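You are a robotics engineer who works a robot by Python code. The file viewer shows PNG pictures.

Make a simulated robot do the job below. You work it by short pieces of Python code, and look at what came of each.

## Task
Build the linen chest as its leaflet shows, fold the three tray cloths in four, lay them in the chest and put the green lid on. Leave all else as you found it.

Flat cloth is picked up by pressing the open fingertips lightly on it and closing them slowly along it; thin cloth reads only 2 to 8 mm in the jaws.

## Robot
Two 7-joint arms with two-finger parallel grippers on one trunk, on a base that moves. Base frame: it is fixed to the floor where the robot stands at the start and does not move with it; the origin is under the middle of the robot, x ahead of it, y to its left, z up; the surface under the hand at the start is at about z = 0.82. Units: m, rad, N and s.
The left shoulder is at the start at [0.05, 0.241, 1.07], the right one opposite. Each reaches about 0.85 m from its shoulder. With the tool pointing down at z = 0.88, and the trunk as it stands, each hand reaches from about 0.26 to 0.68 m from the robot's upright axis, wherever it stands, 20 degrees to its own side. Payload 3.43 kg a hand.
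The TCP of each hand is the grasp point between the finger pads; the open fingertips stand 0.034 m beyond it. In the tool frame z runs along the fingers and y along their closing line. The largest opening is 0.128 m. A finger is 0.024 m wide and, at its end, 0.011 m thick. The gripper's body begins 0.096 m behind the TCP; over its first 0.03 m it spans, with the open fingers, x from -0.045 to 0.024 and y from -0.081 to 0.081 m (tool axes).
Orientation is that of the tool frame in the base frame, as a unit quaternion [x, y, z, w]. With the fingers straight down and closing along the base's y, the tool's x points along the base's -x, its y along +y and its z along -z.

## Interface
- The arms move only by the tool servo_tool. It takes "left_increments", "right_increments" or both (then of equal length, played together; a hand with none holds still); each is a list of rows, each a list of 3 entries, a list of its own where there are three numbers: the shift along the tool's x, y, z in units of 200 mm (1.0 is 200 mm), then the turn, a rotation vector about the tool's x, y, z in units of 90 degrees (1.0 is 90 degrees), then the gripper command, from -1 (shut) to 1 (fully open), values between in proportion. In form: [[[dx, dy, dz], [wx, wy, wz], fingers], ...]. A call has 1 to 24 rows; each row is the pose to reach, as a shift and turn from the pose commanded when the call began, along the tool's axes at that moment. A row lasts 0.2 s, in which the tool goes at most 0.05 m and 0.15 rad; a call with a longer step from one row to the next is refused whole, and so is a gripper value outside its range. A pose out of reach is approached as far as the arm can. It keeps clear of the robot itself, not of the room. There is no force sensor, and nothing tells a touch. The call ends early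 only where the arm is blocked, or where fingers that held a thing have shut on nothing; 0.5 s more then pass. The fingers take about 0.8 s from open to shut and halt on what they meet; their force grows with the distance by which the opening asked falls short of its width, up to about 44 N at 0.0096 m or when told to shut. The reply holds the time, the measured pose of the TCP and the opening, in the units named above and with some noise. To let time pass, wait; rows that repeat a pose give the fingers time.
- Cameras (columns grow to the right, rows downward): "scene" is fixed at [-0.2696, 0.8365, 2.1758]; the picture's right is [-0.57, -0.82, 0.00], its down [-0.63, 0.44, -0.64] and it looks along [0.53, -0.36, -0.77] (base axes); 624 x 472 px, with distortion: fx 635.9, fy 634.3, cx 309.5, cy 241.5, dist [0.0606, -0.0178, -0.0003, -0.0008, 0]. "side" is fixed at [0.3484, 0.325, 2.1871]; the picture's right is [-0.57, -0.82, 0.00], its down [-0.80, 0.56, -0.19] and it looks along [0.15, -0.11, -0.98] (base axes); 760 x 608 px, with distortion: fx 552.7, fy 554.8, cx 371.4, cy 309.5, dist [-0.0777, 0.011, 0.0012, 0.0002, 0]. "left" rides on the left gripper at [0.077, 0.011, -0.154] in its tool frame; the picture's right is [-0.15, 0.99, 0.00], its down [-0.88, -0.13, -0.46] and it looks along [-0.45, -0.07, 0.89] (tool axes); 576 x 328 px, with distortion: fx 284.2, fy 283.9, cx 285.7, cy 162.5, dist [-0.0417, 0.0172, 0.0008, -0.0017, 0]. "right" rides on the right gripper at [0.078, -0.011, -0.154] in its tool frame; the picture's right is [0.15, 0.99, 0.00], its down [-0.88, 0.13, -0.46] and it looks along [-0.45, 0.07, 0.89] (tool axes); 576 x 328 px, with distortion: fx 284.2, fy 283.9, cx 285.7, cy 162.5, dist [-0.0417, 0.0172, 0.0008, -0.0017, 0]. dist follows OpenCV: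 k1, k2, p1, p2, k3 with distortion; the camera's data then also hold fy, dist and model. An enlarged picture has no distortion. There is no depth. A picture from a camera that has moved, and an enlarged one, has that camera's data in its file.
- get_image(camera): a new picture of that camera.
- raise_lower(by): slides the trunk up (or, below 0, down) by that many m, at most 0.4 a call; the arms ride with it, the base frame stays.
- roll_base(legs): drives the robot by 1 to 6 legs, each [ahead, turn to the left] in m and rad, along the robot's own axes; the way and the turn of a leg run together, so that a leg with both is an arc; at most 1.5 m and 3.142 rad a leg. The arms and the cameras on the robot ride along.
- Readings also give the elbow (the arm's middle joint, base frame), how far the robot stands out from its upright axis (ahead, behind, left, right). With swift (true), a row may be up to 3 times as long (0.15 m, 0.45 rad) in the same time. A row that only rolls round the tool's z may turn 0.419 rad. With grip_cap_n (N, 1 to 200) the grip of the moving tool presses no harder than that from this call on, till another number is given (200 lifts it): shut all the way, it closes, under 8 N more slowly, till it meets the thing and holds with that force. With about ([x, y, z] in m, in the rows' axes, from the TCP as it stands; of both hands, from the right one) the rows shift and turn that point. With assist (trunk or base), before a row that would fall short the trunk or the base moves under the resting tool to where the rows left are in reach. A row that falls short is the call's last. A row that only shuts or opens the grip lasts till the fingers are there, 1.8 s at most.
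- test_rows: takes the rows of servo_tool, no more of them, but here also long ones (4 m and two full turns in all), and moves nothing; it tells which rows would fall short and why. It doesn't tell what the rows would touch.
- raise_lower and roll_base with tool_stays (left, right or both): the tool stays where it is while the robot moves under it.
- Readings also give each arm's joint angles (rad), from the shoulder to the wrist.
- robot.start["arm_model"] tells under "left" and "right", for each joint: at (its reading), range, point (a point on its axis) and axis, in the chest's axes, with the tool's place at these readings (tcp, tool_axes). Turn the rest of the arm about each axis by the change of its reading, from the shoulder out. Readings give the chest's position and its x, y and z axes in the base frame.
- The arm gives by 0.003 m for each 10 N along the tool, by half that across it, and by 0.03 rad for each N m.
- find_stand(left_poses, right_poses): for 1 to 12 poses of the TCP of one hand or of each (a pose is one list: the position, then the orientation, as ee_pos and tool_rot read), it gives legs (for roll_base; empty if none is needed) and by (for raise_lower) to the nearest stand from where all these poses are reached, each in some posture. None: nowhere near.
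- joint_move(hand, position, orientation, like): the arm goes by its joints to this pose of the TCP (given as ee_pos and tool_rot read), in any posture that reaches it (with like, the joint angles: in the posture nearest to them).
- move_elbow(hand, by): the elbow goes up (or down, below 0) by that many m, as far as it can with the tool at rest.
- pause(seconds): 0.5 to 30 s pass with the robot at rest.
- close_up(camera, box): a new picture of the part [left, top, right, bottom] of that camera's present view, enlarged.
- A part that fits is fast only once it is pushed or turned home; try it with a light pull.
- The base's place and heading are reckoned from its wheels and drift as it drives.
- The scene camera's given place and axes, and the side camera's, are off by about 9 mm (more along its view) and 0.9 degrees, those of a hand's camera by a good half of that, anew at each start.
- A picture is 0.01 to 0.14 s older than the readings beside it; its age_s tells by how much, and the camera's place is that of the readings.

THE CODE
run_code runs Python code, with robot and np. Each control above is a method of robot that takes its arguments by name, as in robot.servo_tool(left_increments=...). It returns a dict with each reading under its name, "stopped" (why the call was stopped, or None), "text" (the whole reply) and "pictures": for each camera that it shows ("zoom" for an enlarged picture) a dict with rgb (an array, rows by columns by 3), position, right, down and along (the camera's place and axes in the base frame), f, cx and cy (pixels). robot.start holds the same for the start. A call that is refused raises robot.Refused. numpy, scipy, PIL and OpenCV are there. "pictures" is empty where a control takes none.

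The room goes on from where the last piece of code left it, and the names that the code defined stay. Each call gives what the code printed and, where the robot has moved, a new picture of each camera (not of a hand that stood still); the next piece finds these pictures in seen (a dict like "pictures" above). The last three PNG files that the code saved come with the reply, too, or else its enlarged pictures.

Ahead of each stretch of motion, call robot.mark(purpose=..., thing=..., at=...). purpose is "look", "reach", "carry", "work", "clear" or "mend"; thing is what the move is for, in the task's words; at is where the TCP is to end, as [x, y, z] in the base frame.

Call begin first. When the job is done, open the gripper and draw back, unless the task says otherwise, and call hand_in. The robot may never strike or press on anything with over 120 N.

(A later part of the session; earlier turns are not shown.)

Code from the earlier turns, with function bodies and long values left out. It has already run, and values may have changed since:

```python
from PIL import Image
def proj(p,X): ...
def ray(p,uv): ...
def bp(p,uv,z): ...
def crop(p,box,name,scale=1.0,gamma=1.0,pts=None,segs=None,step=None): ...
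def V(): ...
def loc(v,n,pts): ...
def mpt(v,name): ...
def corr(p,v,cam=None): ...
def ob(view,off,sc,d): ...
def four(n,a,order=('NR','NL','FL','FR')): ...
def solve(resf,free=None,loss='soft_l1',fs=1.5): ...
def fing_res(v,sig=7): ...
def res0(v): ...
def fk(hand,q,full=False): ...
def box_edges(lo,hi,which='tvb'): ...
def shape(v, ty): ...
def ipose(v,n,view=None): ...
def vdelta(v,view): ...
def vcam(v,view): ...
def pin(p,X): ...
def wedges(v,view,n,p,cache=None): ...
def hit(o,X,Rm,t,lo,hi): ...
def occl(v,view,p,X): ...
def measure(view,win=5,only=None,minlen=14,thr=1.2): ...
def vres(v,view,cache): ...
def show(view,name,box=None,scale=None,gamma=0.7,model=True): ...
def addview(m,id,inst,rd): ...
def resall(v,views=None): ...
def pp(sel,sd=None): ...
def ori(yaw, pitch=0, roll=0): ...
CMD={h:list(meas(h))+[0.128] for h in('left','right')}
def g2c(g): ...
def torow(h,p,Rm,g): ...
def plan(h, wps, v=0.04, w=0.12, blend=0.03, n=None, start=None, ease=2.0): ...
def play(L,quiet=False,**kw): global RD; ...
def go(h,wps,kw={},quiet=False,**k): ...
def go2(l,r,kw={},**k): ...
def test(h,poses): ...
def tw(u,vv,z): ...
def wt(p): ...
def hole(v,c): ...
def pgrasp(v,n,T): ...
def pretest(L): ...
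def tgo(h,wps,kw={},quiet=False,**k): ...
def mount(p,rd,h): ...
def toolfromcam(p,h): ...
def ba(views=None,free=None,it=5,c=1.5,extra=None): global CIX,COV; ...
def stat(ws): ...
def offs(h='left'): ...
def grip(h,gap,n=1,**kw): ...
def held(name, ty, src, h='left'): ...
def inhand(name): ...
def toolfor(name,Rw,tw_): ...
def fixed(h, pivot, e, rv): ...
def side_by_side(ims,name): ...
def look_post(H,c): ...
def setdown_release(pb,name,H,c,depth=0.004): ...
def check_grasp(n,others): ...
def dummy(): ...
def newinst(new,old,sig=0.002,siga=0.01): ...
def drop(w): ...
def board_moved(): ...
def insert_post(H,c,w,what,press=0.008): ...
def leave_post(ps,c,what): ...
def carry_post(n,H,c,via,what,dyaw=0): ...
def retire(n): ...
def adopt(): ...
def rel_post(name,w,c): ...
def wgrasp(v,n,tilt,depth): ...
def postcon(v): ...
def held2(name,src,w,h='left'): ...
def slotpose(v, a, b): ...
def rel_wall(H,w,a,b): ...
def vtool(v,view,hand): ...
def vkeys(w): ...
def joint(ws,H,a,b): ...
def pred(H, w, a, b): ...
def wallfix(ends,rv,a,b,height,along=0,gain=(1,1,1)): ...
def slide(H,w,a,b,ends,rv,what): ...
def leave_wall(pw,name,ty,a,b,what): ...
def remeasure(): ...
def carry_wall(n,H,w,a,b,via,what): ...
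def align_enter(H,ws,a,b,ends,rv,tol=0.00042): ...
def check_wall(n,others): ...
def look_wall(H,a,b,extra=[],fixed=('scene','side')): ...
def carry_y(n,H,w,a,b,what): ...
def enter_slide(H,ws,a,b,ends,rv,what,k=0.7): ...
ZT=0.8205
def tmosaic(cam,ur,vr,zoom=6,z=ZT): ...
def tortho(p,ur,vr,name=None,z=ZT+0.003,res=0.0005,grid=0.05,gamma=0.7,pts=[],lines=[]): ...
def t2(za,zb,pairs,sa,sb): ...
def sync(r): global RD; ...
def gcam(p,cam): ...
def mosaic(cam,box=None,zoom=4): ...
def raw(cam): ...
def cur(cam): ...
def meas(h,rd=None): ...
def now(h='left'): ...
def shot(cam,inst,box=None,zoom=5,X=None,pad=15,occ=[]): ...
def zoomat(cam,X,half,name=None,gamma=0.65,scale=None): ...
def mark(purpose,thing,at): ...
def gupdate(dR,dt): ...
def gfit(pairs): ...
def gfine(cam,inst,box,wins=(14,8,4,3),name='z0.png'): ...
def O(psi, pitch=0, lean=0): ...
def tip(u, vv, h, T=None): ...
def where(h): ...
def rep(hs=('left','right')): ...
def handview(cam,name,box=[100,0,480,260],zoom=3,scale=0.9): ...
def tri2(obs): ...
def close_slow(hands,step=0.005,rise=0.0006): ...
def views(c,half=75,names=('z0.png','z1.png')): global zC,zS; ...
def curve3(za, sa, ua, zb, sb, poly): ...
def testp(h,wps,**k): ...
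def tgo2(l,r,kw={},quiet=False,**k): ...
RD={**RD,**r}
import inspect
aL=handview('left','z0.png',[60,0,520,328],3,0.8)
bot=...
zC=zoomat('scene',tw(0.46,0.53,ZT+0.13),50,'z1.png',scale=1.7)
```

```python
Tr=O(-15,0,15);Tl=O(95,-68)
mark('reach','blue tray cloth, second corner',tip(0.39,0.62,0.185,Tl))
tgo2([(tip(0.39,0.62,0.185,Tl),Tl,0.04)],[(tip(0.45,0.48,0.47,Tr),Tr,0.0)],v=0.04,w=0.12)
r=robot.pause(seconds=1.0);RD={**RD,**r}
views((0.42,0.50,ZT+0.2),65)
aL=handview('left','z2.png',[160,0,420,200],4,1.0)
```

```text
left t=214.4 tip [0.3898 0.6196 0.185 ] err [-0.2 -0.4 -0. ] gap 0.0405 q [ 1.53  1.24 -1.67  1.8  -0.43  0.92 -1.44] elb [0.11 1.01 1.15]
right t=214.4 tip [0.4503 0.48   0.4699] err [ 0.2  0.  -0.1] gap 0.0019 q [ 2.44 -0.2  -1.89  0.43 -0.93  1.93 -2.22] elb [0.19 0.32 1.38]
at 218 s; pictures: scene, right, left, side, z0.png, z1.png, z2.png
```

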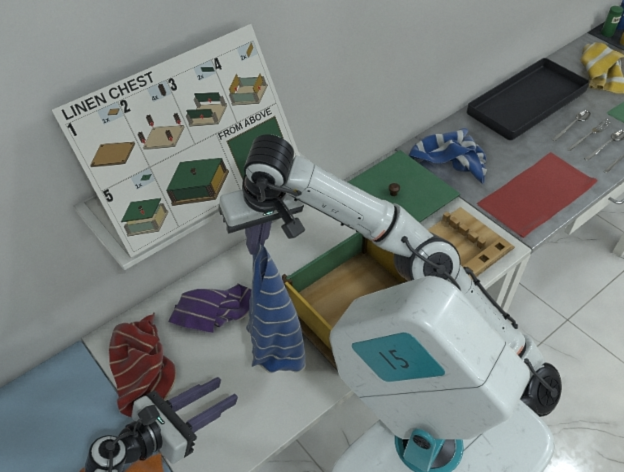

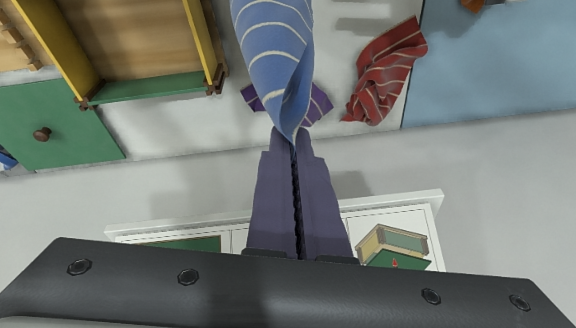

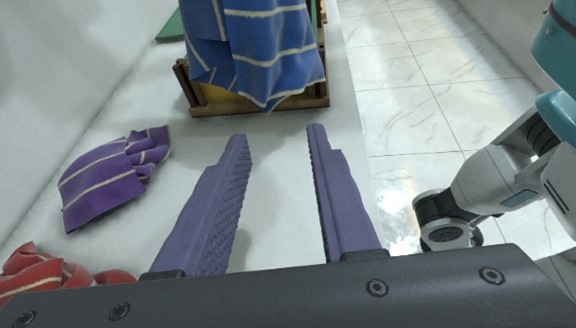

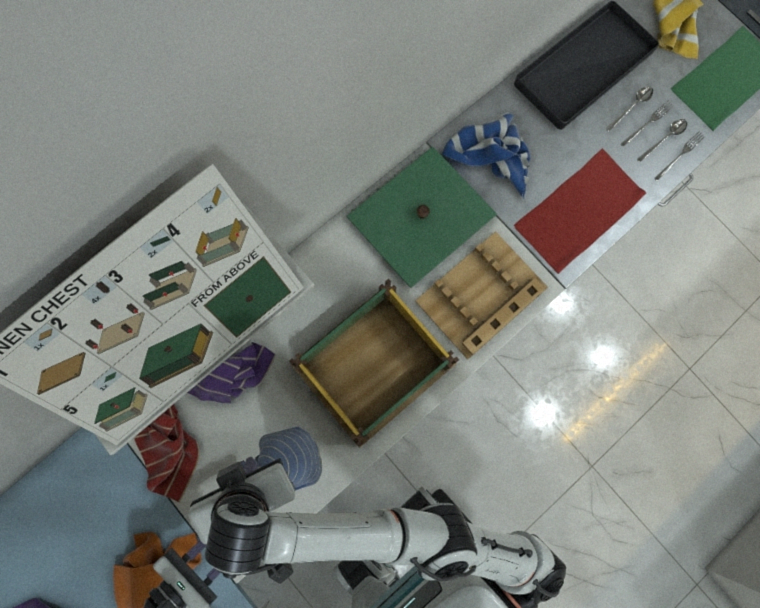

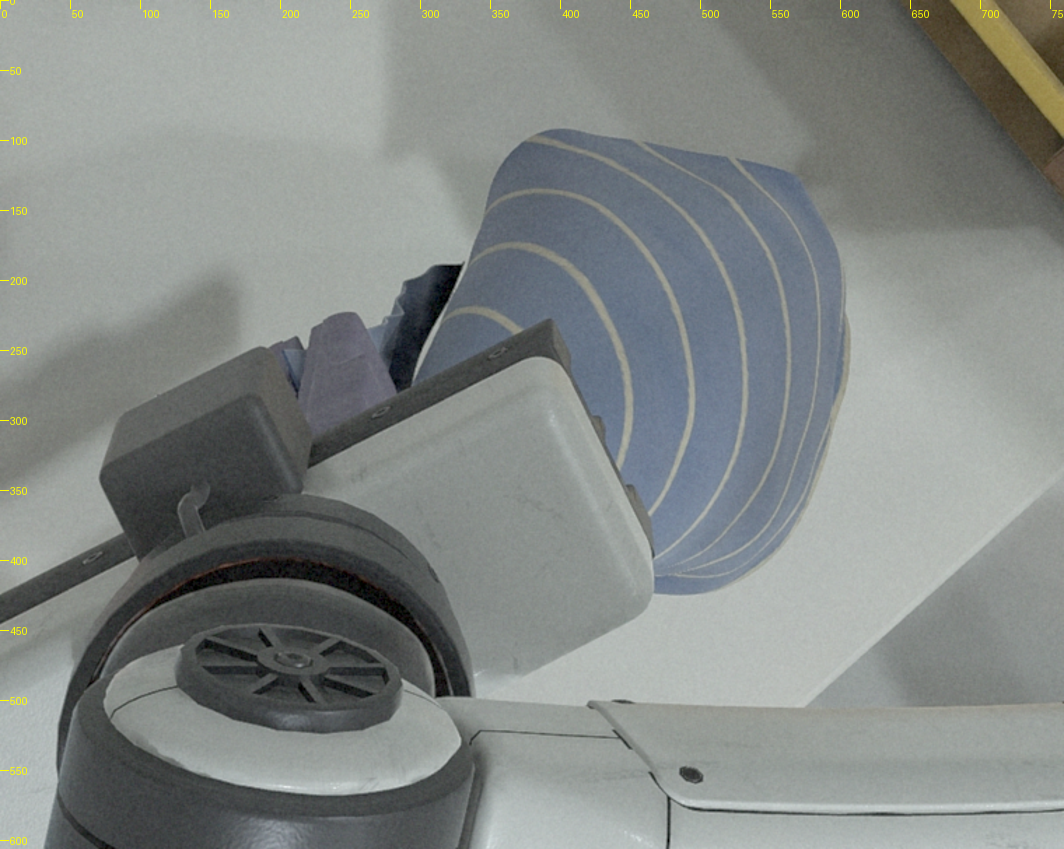

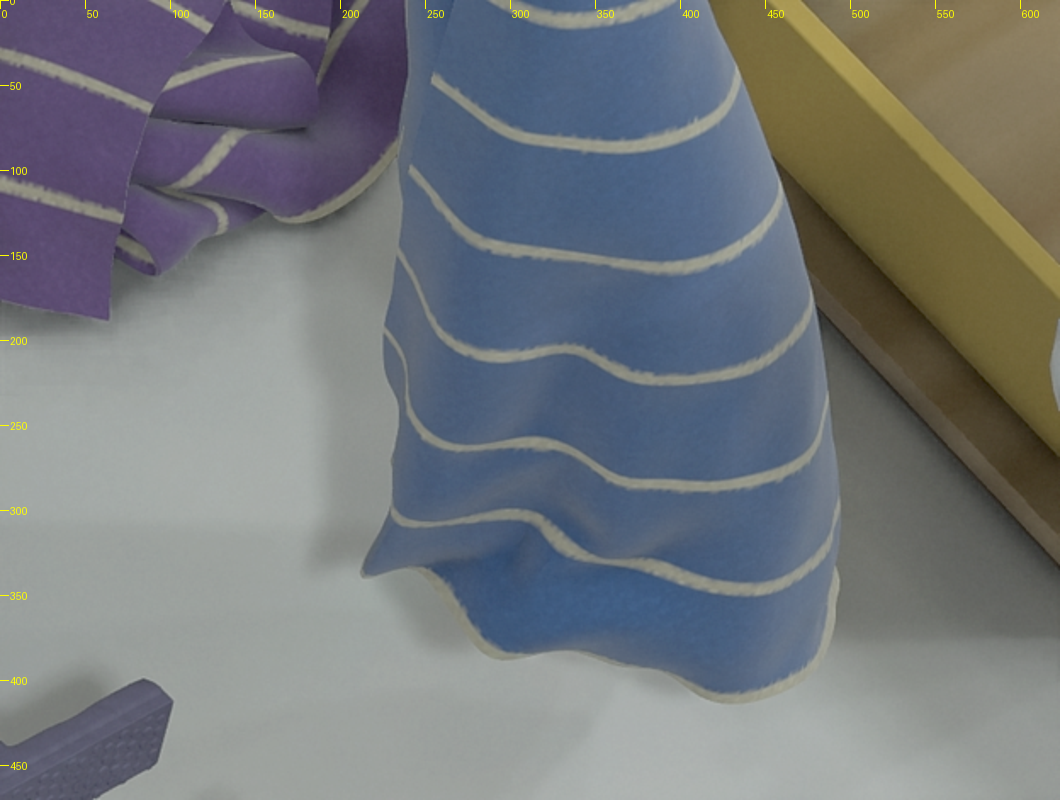

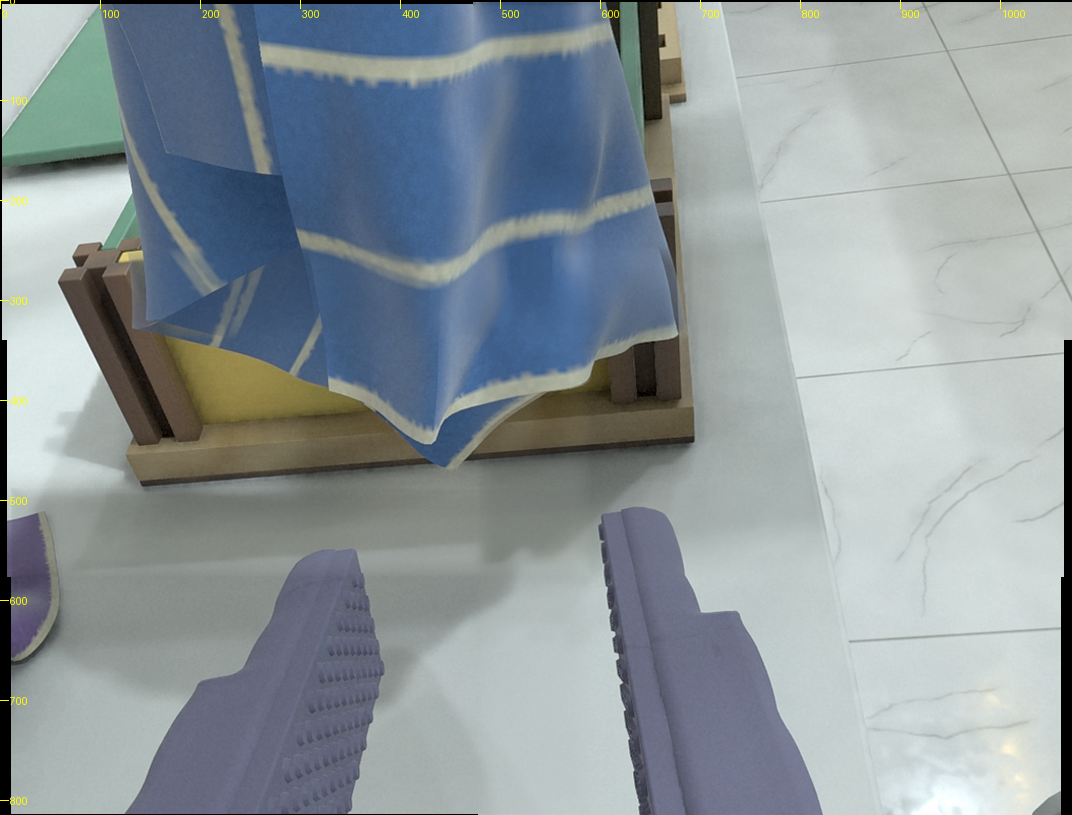

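```python
print('kink',tri2([(aL,(432,442),1.),(zC,(362,576),1.7)]))
for u_ in [(432,265),(402,285),(395,310),(462,263)]:
    print(u_,curve3(zS,1.4,u_,aL,1.,[(262,50),(298,235),(329,390),(380,415),(432,442)]))
print([(j['range']) for j in robot.start['arm_model']['left']['joints']] if 'joints' in robot.start['arm_model']['left'] else robot.start['arm_model']['left'])
r=robot.pause(seconds=2.0);RD={**RD,**r}
views((0.44,0.53,ZT+0.18),40)
aL=handview('left','z2.png',[160,0,420,200],4,1.0)
```

```text
kink (array([0.4134, 0.5576, 0.1729]), [0.0066, 0.0066])
(432, 265) (array([0.4574, 0.4867, 0.2284]), 0.0152, array([262.,  50.]))
(402, 285) (array([0.4566, 0.4956, 0.2316]), 0.0171, array([262.,  50.]))
(395, 310) (array([0.4536, 0.5014, 0.2335]), 0.0158, array([262.,  50.]))
(462, 263) (array([0.4556, 0.4811, 0.2262]), 0.0118, array([262.,  50.]))
{'at': [2.37609, 0.40038, -1.85843, 1.45875, -0.85085, 1.7181, -2.13628], 'range': [[-1.15192, 2.96706], [-0.40143, 2.56563], [-2.56563, 2.56563], [0.03491, 2.51327], [-2.86234, 2.86234], [-2.00713, 2.00713], [-3.00197, 3.00197]], 'point': [[0.05, 0.1768, 0.0], [0.05, 0.2412, 0.0], [0.1093, 0.2774, 0.0618], [0.2571, 0.3443, 0.2073], [0.3198, 0.274, 0.2344], [0.4283, 0.1039, 0.2644], [0.4283, 0.1038, 0.2094]], 'axis': [[0.0, -1.0, 0.0], [-0.721, 0.0, 0.6929], [-0.6381, -0.3898, -0.664], [0.6148, 0.2612, -0.7441], [-0.532, 0.8339, -0.1468], [0.8431, 0.5377, -0.0006], [0.0005, 0.0003, 1.0]], 'slides': [False, False, False, False, False, False, False], 'tcp': [0.4282, 0.1038, 0.0284], 'tool_axes': [[-1.0, -0.0023, 0.0005], [-0.0023, 1.0, -0.0003], [-0.0005, -0.0003, -1.0]]}
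at 220 s; pictures: scene, side, z0.png, z1.png, z2.png
```

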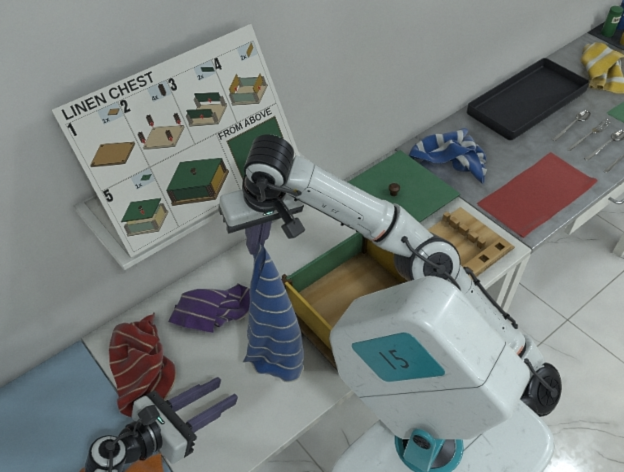

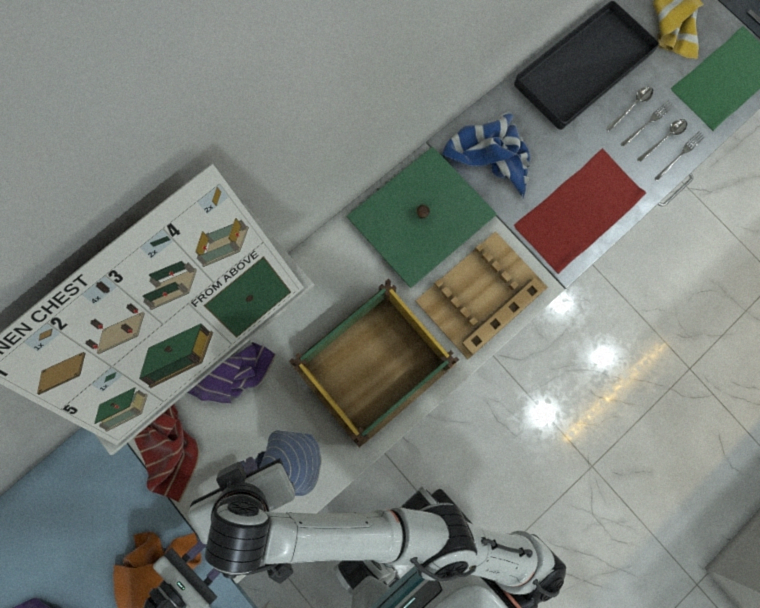

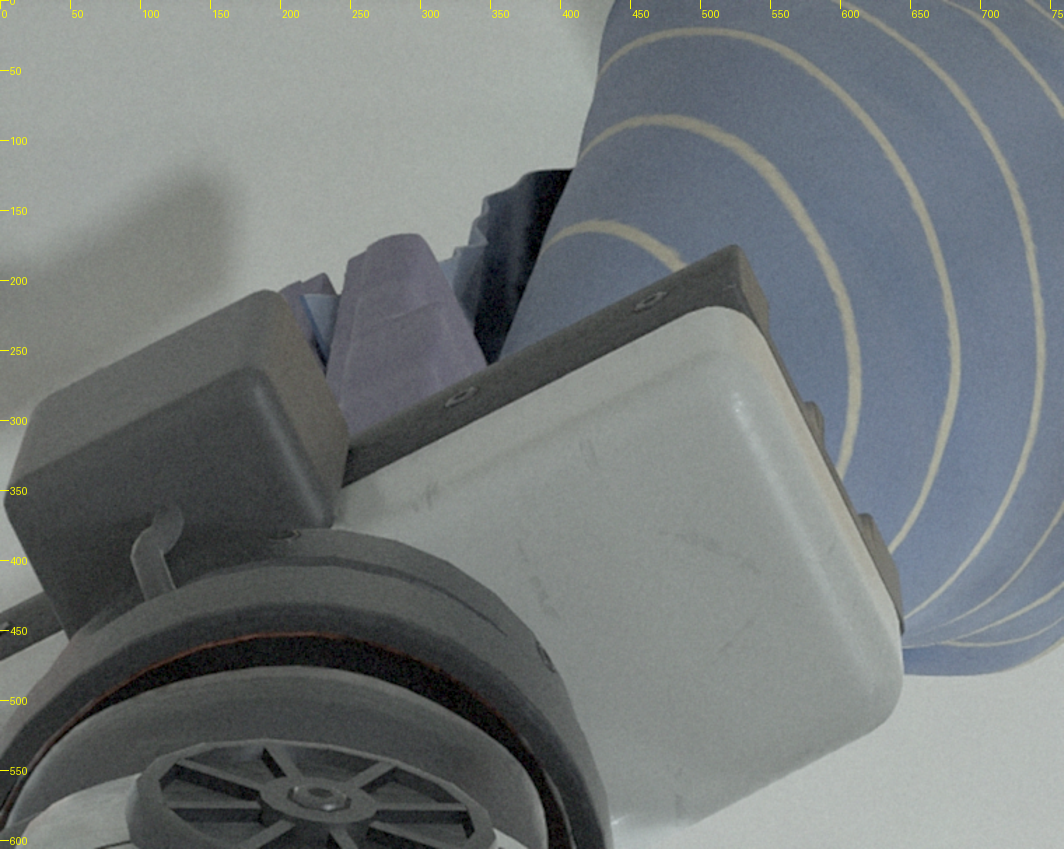

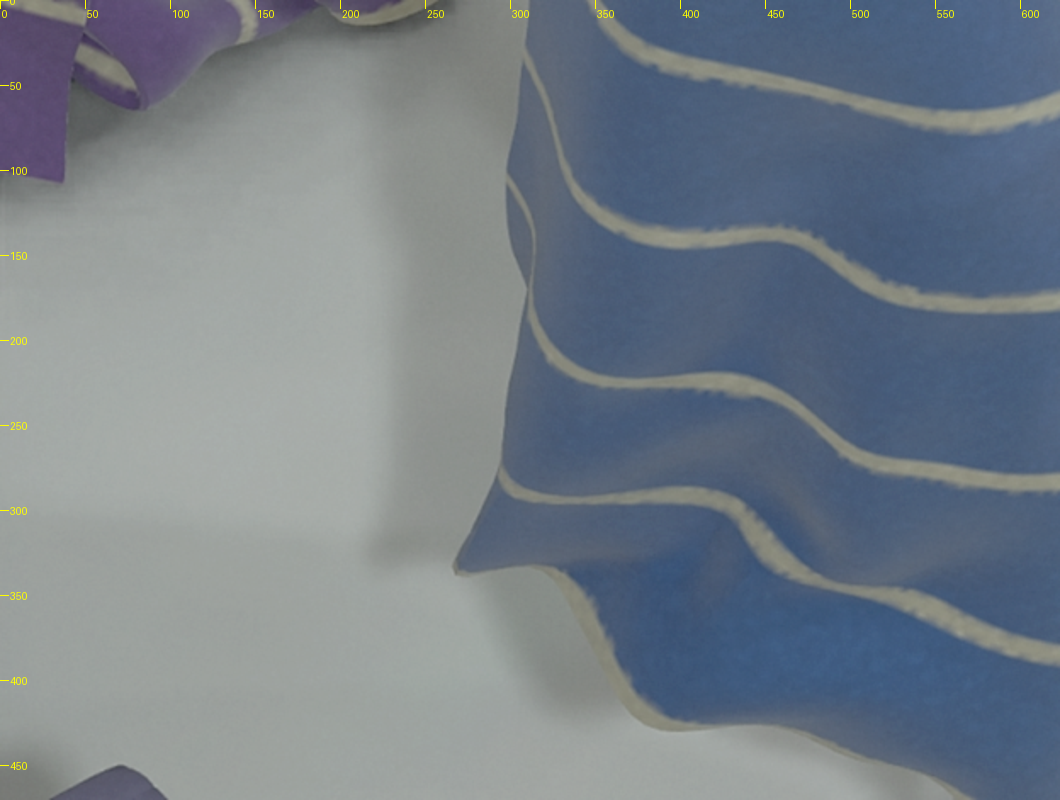

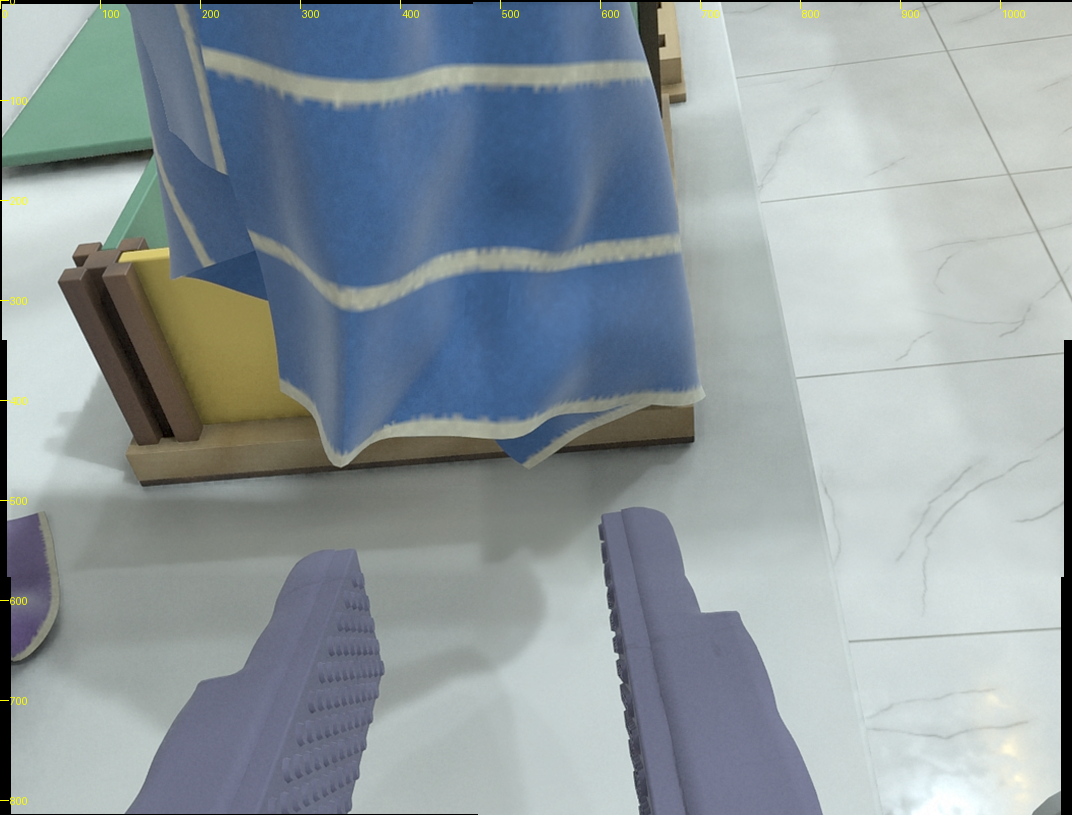

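```python
print('kink',tri2([(aL,(340,466),1.),(zC,(456,572),1.7)]))
print('s1',tri2([(aL,(352,297),1.),(zC,(503,478),1.7)]))
for u_ in [(525,172),(485,200),(482,240),(455,255),(570,170)]:
    print(u_,curve3(zS,1.4,u_,aL,1.,[(190,-20),(205,55),(250,235),(280,385),(312,410),(340,466)]))
for c_ in [(507,175),(524,55)]:
    print(c_,curve3(zC,1.7,c_,aL,1.,[(170,-150),(205,55),(250,235),(280,385)]))
aR=handview('right','z1.png',[200,0,380,150],5,1.0)
for i in range(3):
    r=robot.get_image(camera='left');print(r['t'])
```

```text
kink (array([0.4324, 0.5521, 0.1604]), [0.0004, 0.0004])
s1 (array([0.4202, 0.5472, 0.2002]), [0.0007, 0.0007])
(525, 172) (array([0.462 , 0.4889, 0.2448]), 0.0095, array([190., -20.]))
(485, 200) (array([0.4612, 0.4962, 0.247 ]), 0.0111, array([190., -20.]))
(482, 240) (array([0.4577, 0.5011, 0.2484]), 0.0094, array([190., -20.]))
(455, 255) (array([0.4575, 0.5055, 0.2497]), 0.0107, array([190., -20.]))
(570, 170) (array([0.4608, 0.4853, 0.2363]), 0.0062, array([197.2414,  16.2069]))
(507, 175) (array([0.44  , 0.5279, 0.2454]), 0.0, array([202.5862,  40.8621]))
(524, 55) (array([0.4377, 0.5222, 0.2748]), 0.0011, array([ 170., -150.]))
Traceback (most recent call last):
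  File "code92", line 9, in <module>
    r=robot.get_image(camera='left');print(r['t'])
                                           ~^^^^^
KeyError: 't'
at 220 s; pictures: z1.png
```

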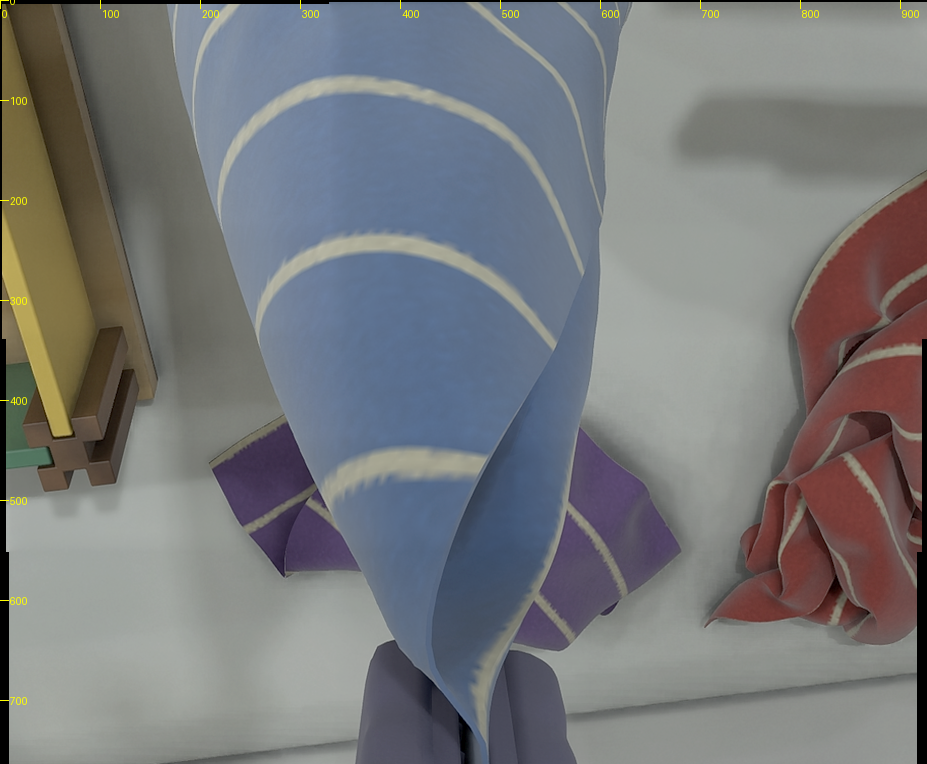

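```python
Kk=np.array([0.4324,0.5521,0.1604])
for psi in (65,45,30):
    Tl=O(psi,-66);f=wt(Tl[:,2]);pp=Kk-0.03*f*np.array([1,1,0])+[0,0,0.035]
    print(psi,f.round(2),testp('left',[(tip(*pp,Tl),Tl,0.055)])[:200])
Tl=O(62,-66);f=wt(Tl[:,2])
tgt=Kk+0.024*f*np.array([1,1,0])/np.hypot(f[0],f[1])+[0,0,0.016]
pre=tgt-0.052*f
mark('reach','blue tray cloth, second corner',tip(*tgt,Tl))
tgo('left',[(tip(*pre,Tl),Tl,0.055)])
views((0.44,0.55,ZT+0.18),40)
aL=handview('left','z2.png',[160,0,420,200],4,1.0)
```

```text
65 [-0.39 -0.83 -0.41] every row is in reach
45 [-0.65 -0.65 -0.41] left hand would fall short: row 8, 9 (row 8: joint 6 at its end (1 is at the shoulder); short by 0.011 m and 0.087 rad; no clear posture reaches the last pose from here; it does with the base 0.1 m ah
30 [-0.79 -0.46 -0.41] left hand would fall short: row 8, 9, 10, 11 (row 8: joint 6 at its end (1 is at the shoulder); short by 0.009 m and 0.087 rad; no clear posture reaches the last pose from here; it does with the base 
left t=222.1 tip [0.4427 0.5725 0.1976] err [-0.7 -0.4 -0.1] gap 0.0554 q [ 1.54  0.51 -1.61  0.82 -0.42  1.72 -1.7 ] elb [0.27 0.86 1.14]
at 222 s; pictures: scene, left, side, z0.png, z1.png, z2.png
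```

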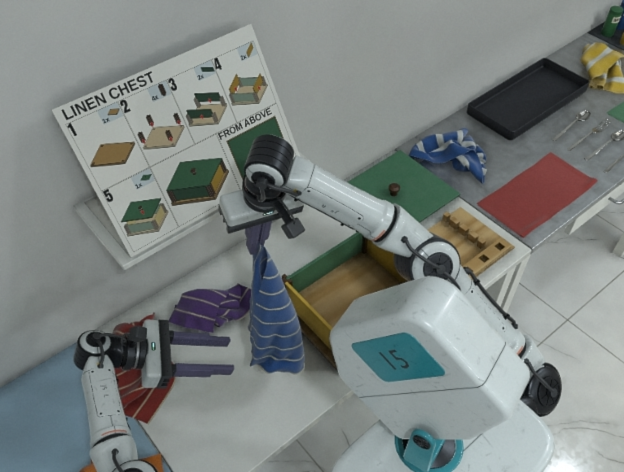

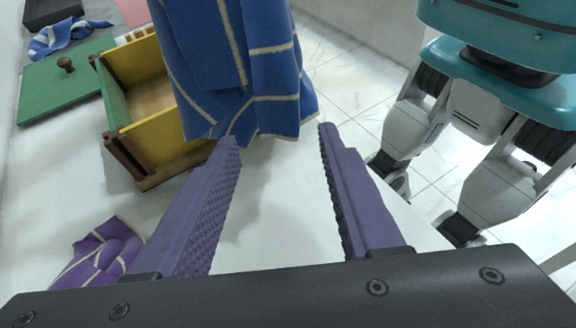

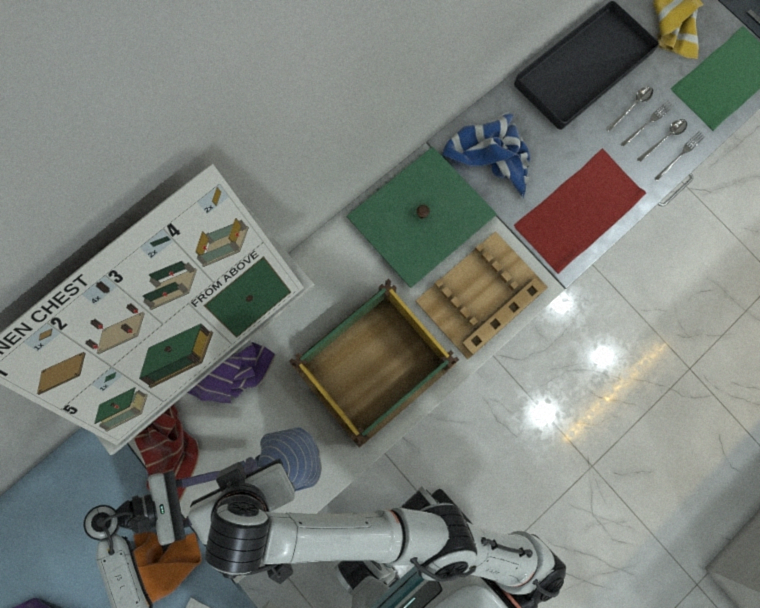

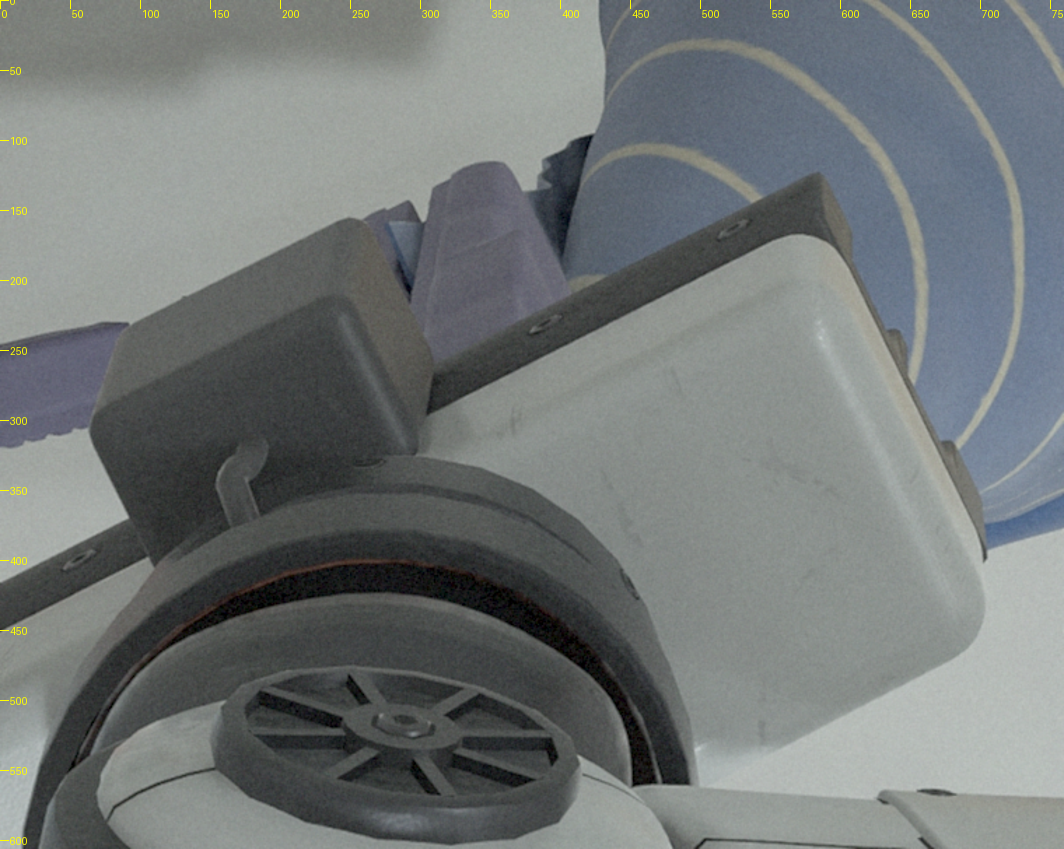

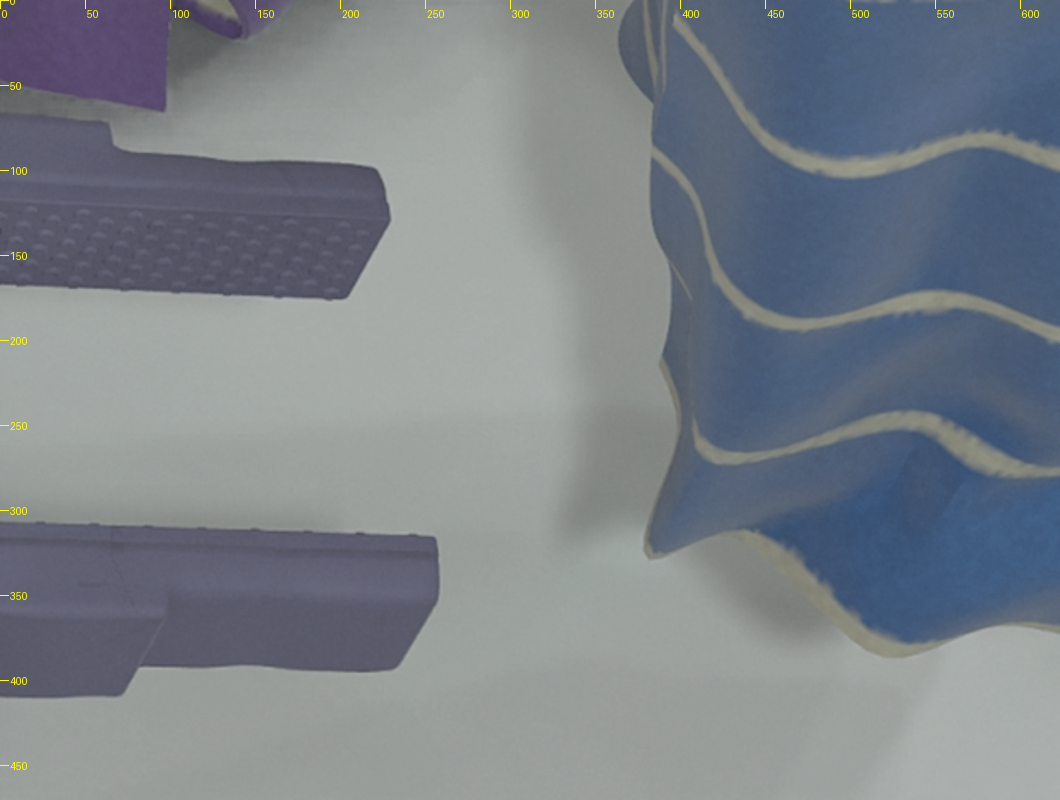

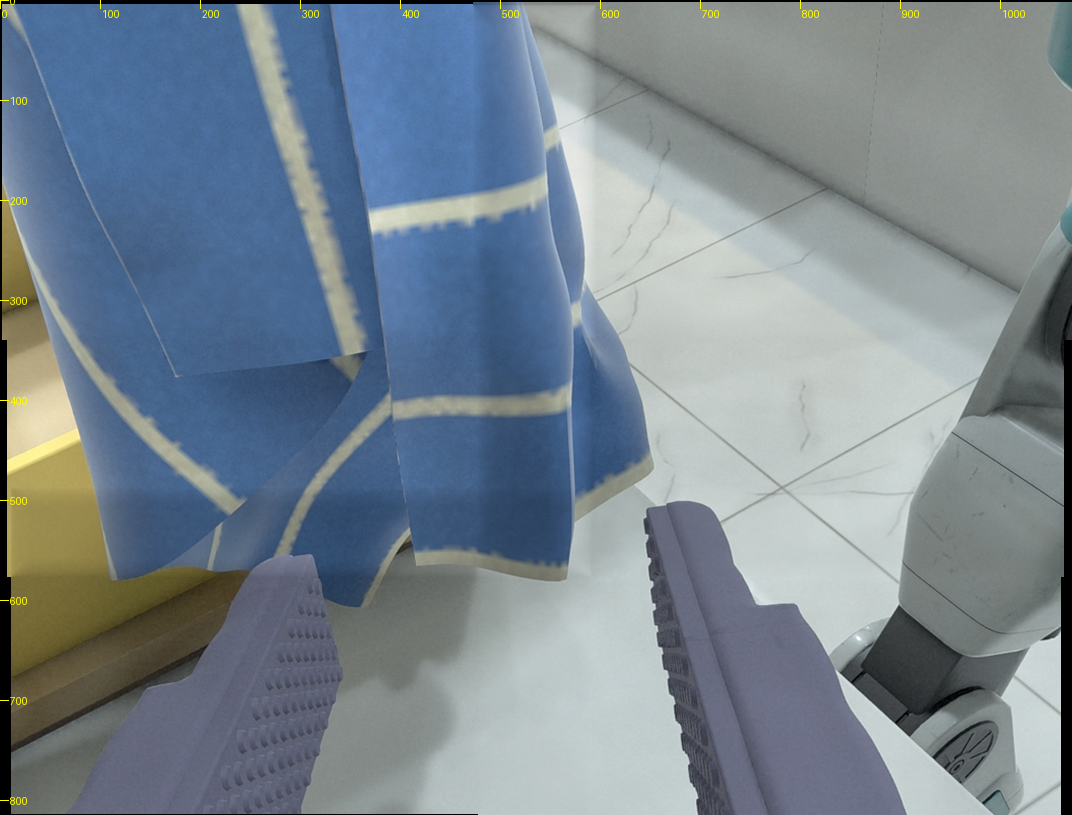

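```python
print('B',tri2([(aL,(416,565),1.),(zC,(660,357),1.7)]))
print('K',tri2([(aL,(567,578),1.),(zC,(650,555),1.7)]))
print('s1e',tri2([(aL,(394,410),1.),(zC,(670,268),1.7)]))
print('s2e',tri2([(aL,(372,222),1.),(zC,(652,148),1.7)]))
print('s1k',tri2([(aL,(570,400),1.),(zC,(697,440),1.7)]))
print('K2',tri2([(aL,(652,466),1.),(zC,(890,655),1.7)]))
ims=[]
for i in range(6):
    r=robot.pause(seconds=0.5);RD={**RD,**r}
    p=robot.get_image(camera='left')['pictures']['left']
    ims.append(Image.fromarray(np.asarray(p['rgb']).astype(np.uint8)).crop((150,0,370,180)).resize((440,360)));print(RD['t'])
I=Image.new('RGB',(1320,720))
for i,m_ in enumerate(ims): I.paste(m_,(440*(i%3),360*(i//3)))
I.save('z0.png')
```

```text
B (array([0.4409, 0.5256, 0.164 ]), [0.0008, 0.0008])
K (array([0.4151, 0.5469, 0.1602]), [0.0006, 0.0006])
s1e (array([0.4344, 0.5244, 0.202 ]), [0.0008, 0.0008])
s2e (array([0.4307, 0.5266, 0.2421]), [0.0004, 0.0004])
s1k (array([0.406 , 0.5406, 0.2003]), [0.0014, 0.0014])
K2 (array([0.3782, 0.5271, 0.1571]), [0.0003, 0.0003])
222.7
223.2
224.1
224.8
225.3
225.8
at 226 s; pictures: scene, side, z0.png
```

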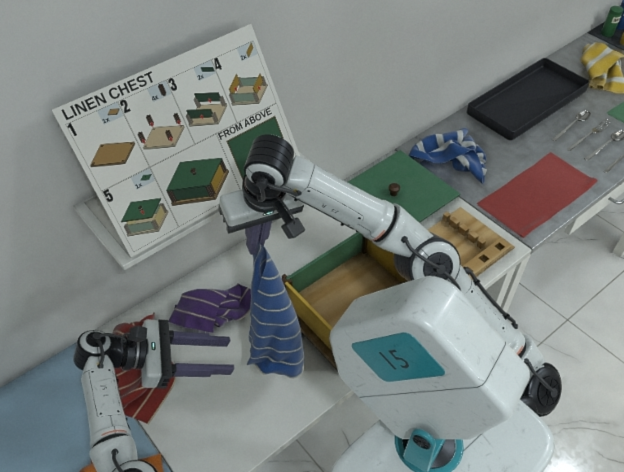

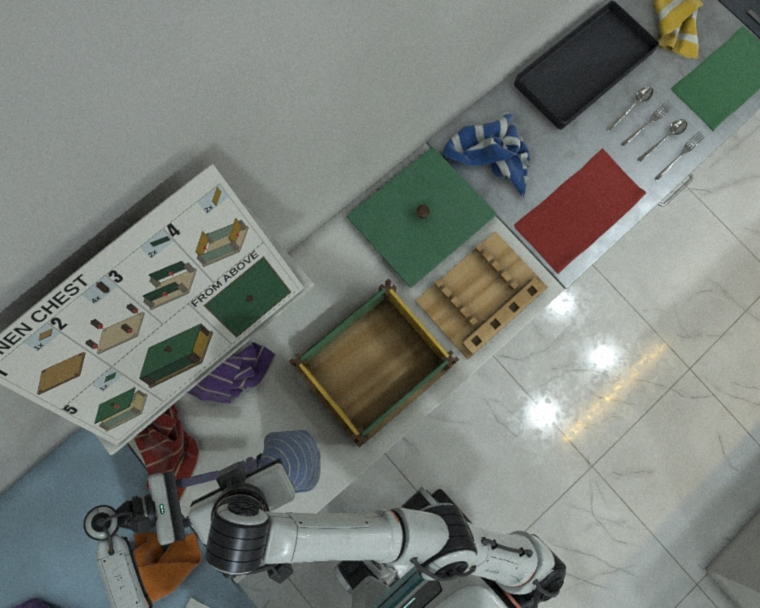

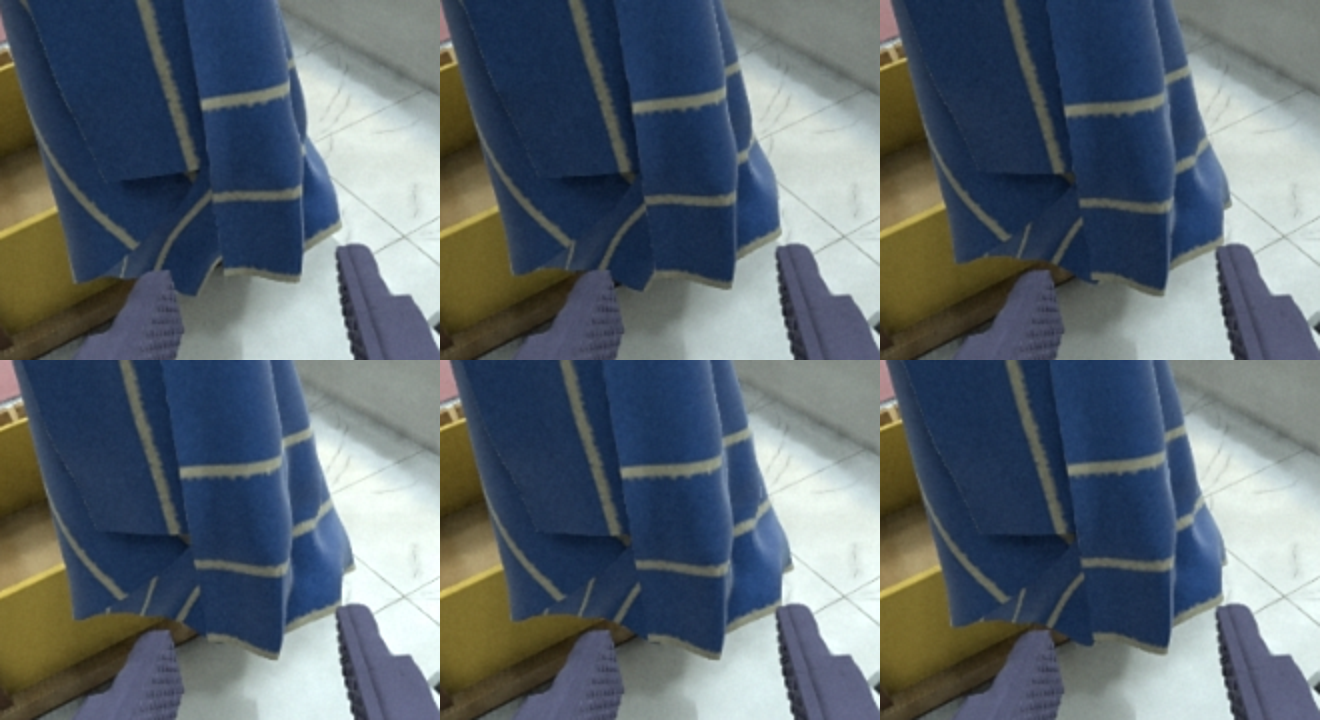

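```python
def movedcam(a,h,pos,T):
    p1,T1=CMD[h][0],CMD[h][1];M=T@T1.T;b=dict(a)
    b['position']=pos+M@(np.array(a['position'])-p1)
    for k_ in('right','down','along'): b[k_]=M@np.array(a[k_])
    return b
T_=O(95,-68);aO=movedcam(aL,'left',tip(0.39,0.62,0.185,T_),T_)
for nm,u_,w_ in [('B',(416,565),(329,390)),('K',(567,578),(432,442)),('A',(177,376),(167,152)),('As',(350,352),(262,172)),('far fold',(113,578),(135,325)),('stripe end',(238,508),(213,290)),('C',(365,605),(450,467)),('s1e',(394,410),(298,235))]:
    print(nm,tri2([(aL,u_,1.),(aO,w_,1.)]))
dummy()
```

```text
B (array([0.4392, 0.5221, 0.1606]), [0.0008, 0.0008])
K (array([0.4122, 0.5424, 0.1563]), [0.0016, 0.0016])
A (array([0.4675, 0.4968, 0.2128]), [0.0008, 0.0008])
As (array([0.4388, 0.5199, 0.2162]), [0.0003, 0.0003])
far fold (array([0.4989, 0.4849, 0.1638]), [0.0004, 0.0004])
stripe end (array([0.4677, 0.4999, 0.179 ]), [0.0005, 0.0005])
C (array([0.4344, 0.4291, 0.0592]), [0.0002, 0.0002])
s1e (array([0.4345, 0.523 , 0.2024]), [0.0006, 0.0006])
at 226 s; pictures: d.png
```

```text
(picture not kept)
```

```python
Tl=O(62,-72);nn=np.array([-0.883,0.469,0])
def farpad(u_,v_,h_,g_,T=None): 
    T=Tl if T is None else T
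    return tip(*(np.array([u_,v_,h_])+g_/2*nn),T)
W=[(farpad(0.467,0.535,0.176,0.075),Tl,0.075),(farpad(0.455,0.512,0.168,0.075),Tl,0.075,0.5),(farpad(0.432,0.510,0.168,0.075),Tl,0.075,0.35),(farpad(0.408,0.499,0.169,0.075),Tl,0.075,0.3),(farpad(0.392,0.484,0.171,0.075),Tl,0.075,0.25)]
mark('reach','blue tray cloth, second corner',W[-1][0])
tgo('left',W,v=0.03,blend=0.01)
views((0.40,0.51,ZT+0.18),40)
aL=handview('left','z2.png',[160,0,420,200],4,1.0)
```

```text
left t=229.8 tip [0.358  0.5009 0.1712] err [-0.9 -0.7  0.3] gap 0.0755 q [ 1.43  0.67 -1.6   1.37 -0.38  1.33 -1.64] elb [0.24 0.9  1.12]
at 230 s; pictures: scene, left, side, z0.png, z1.png, z2.png
```

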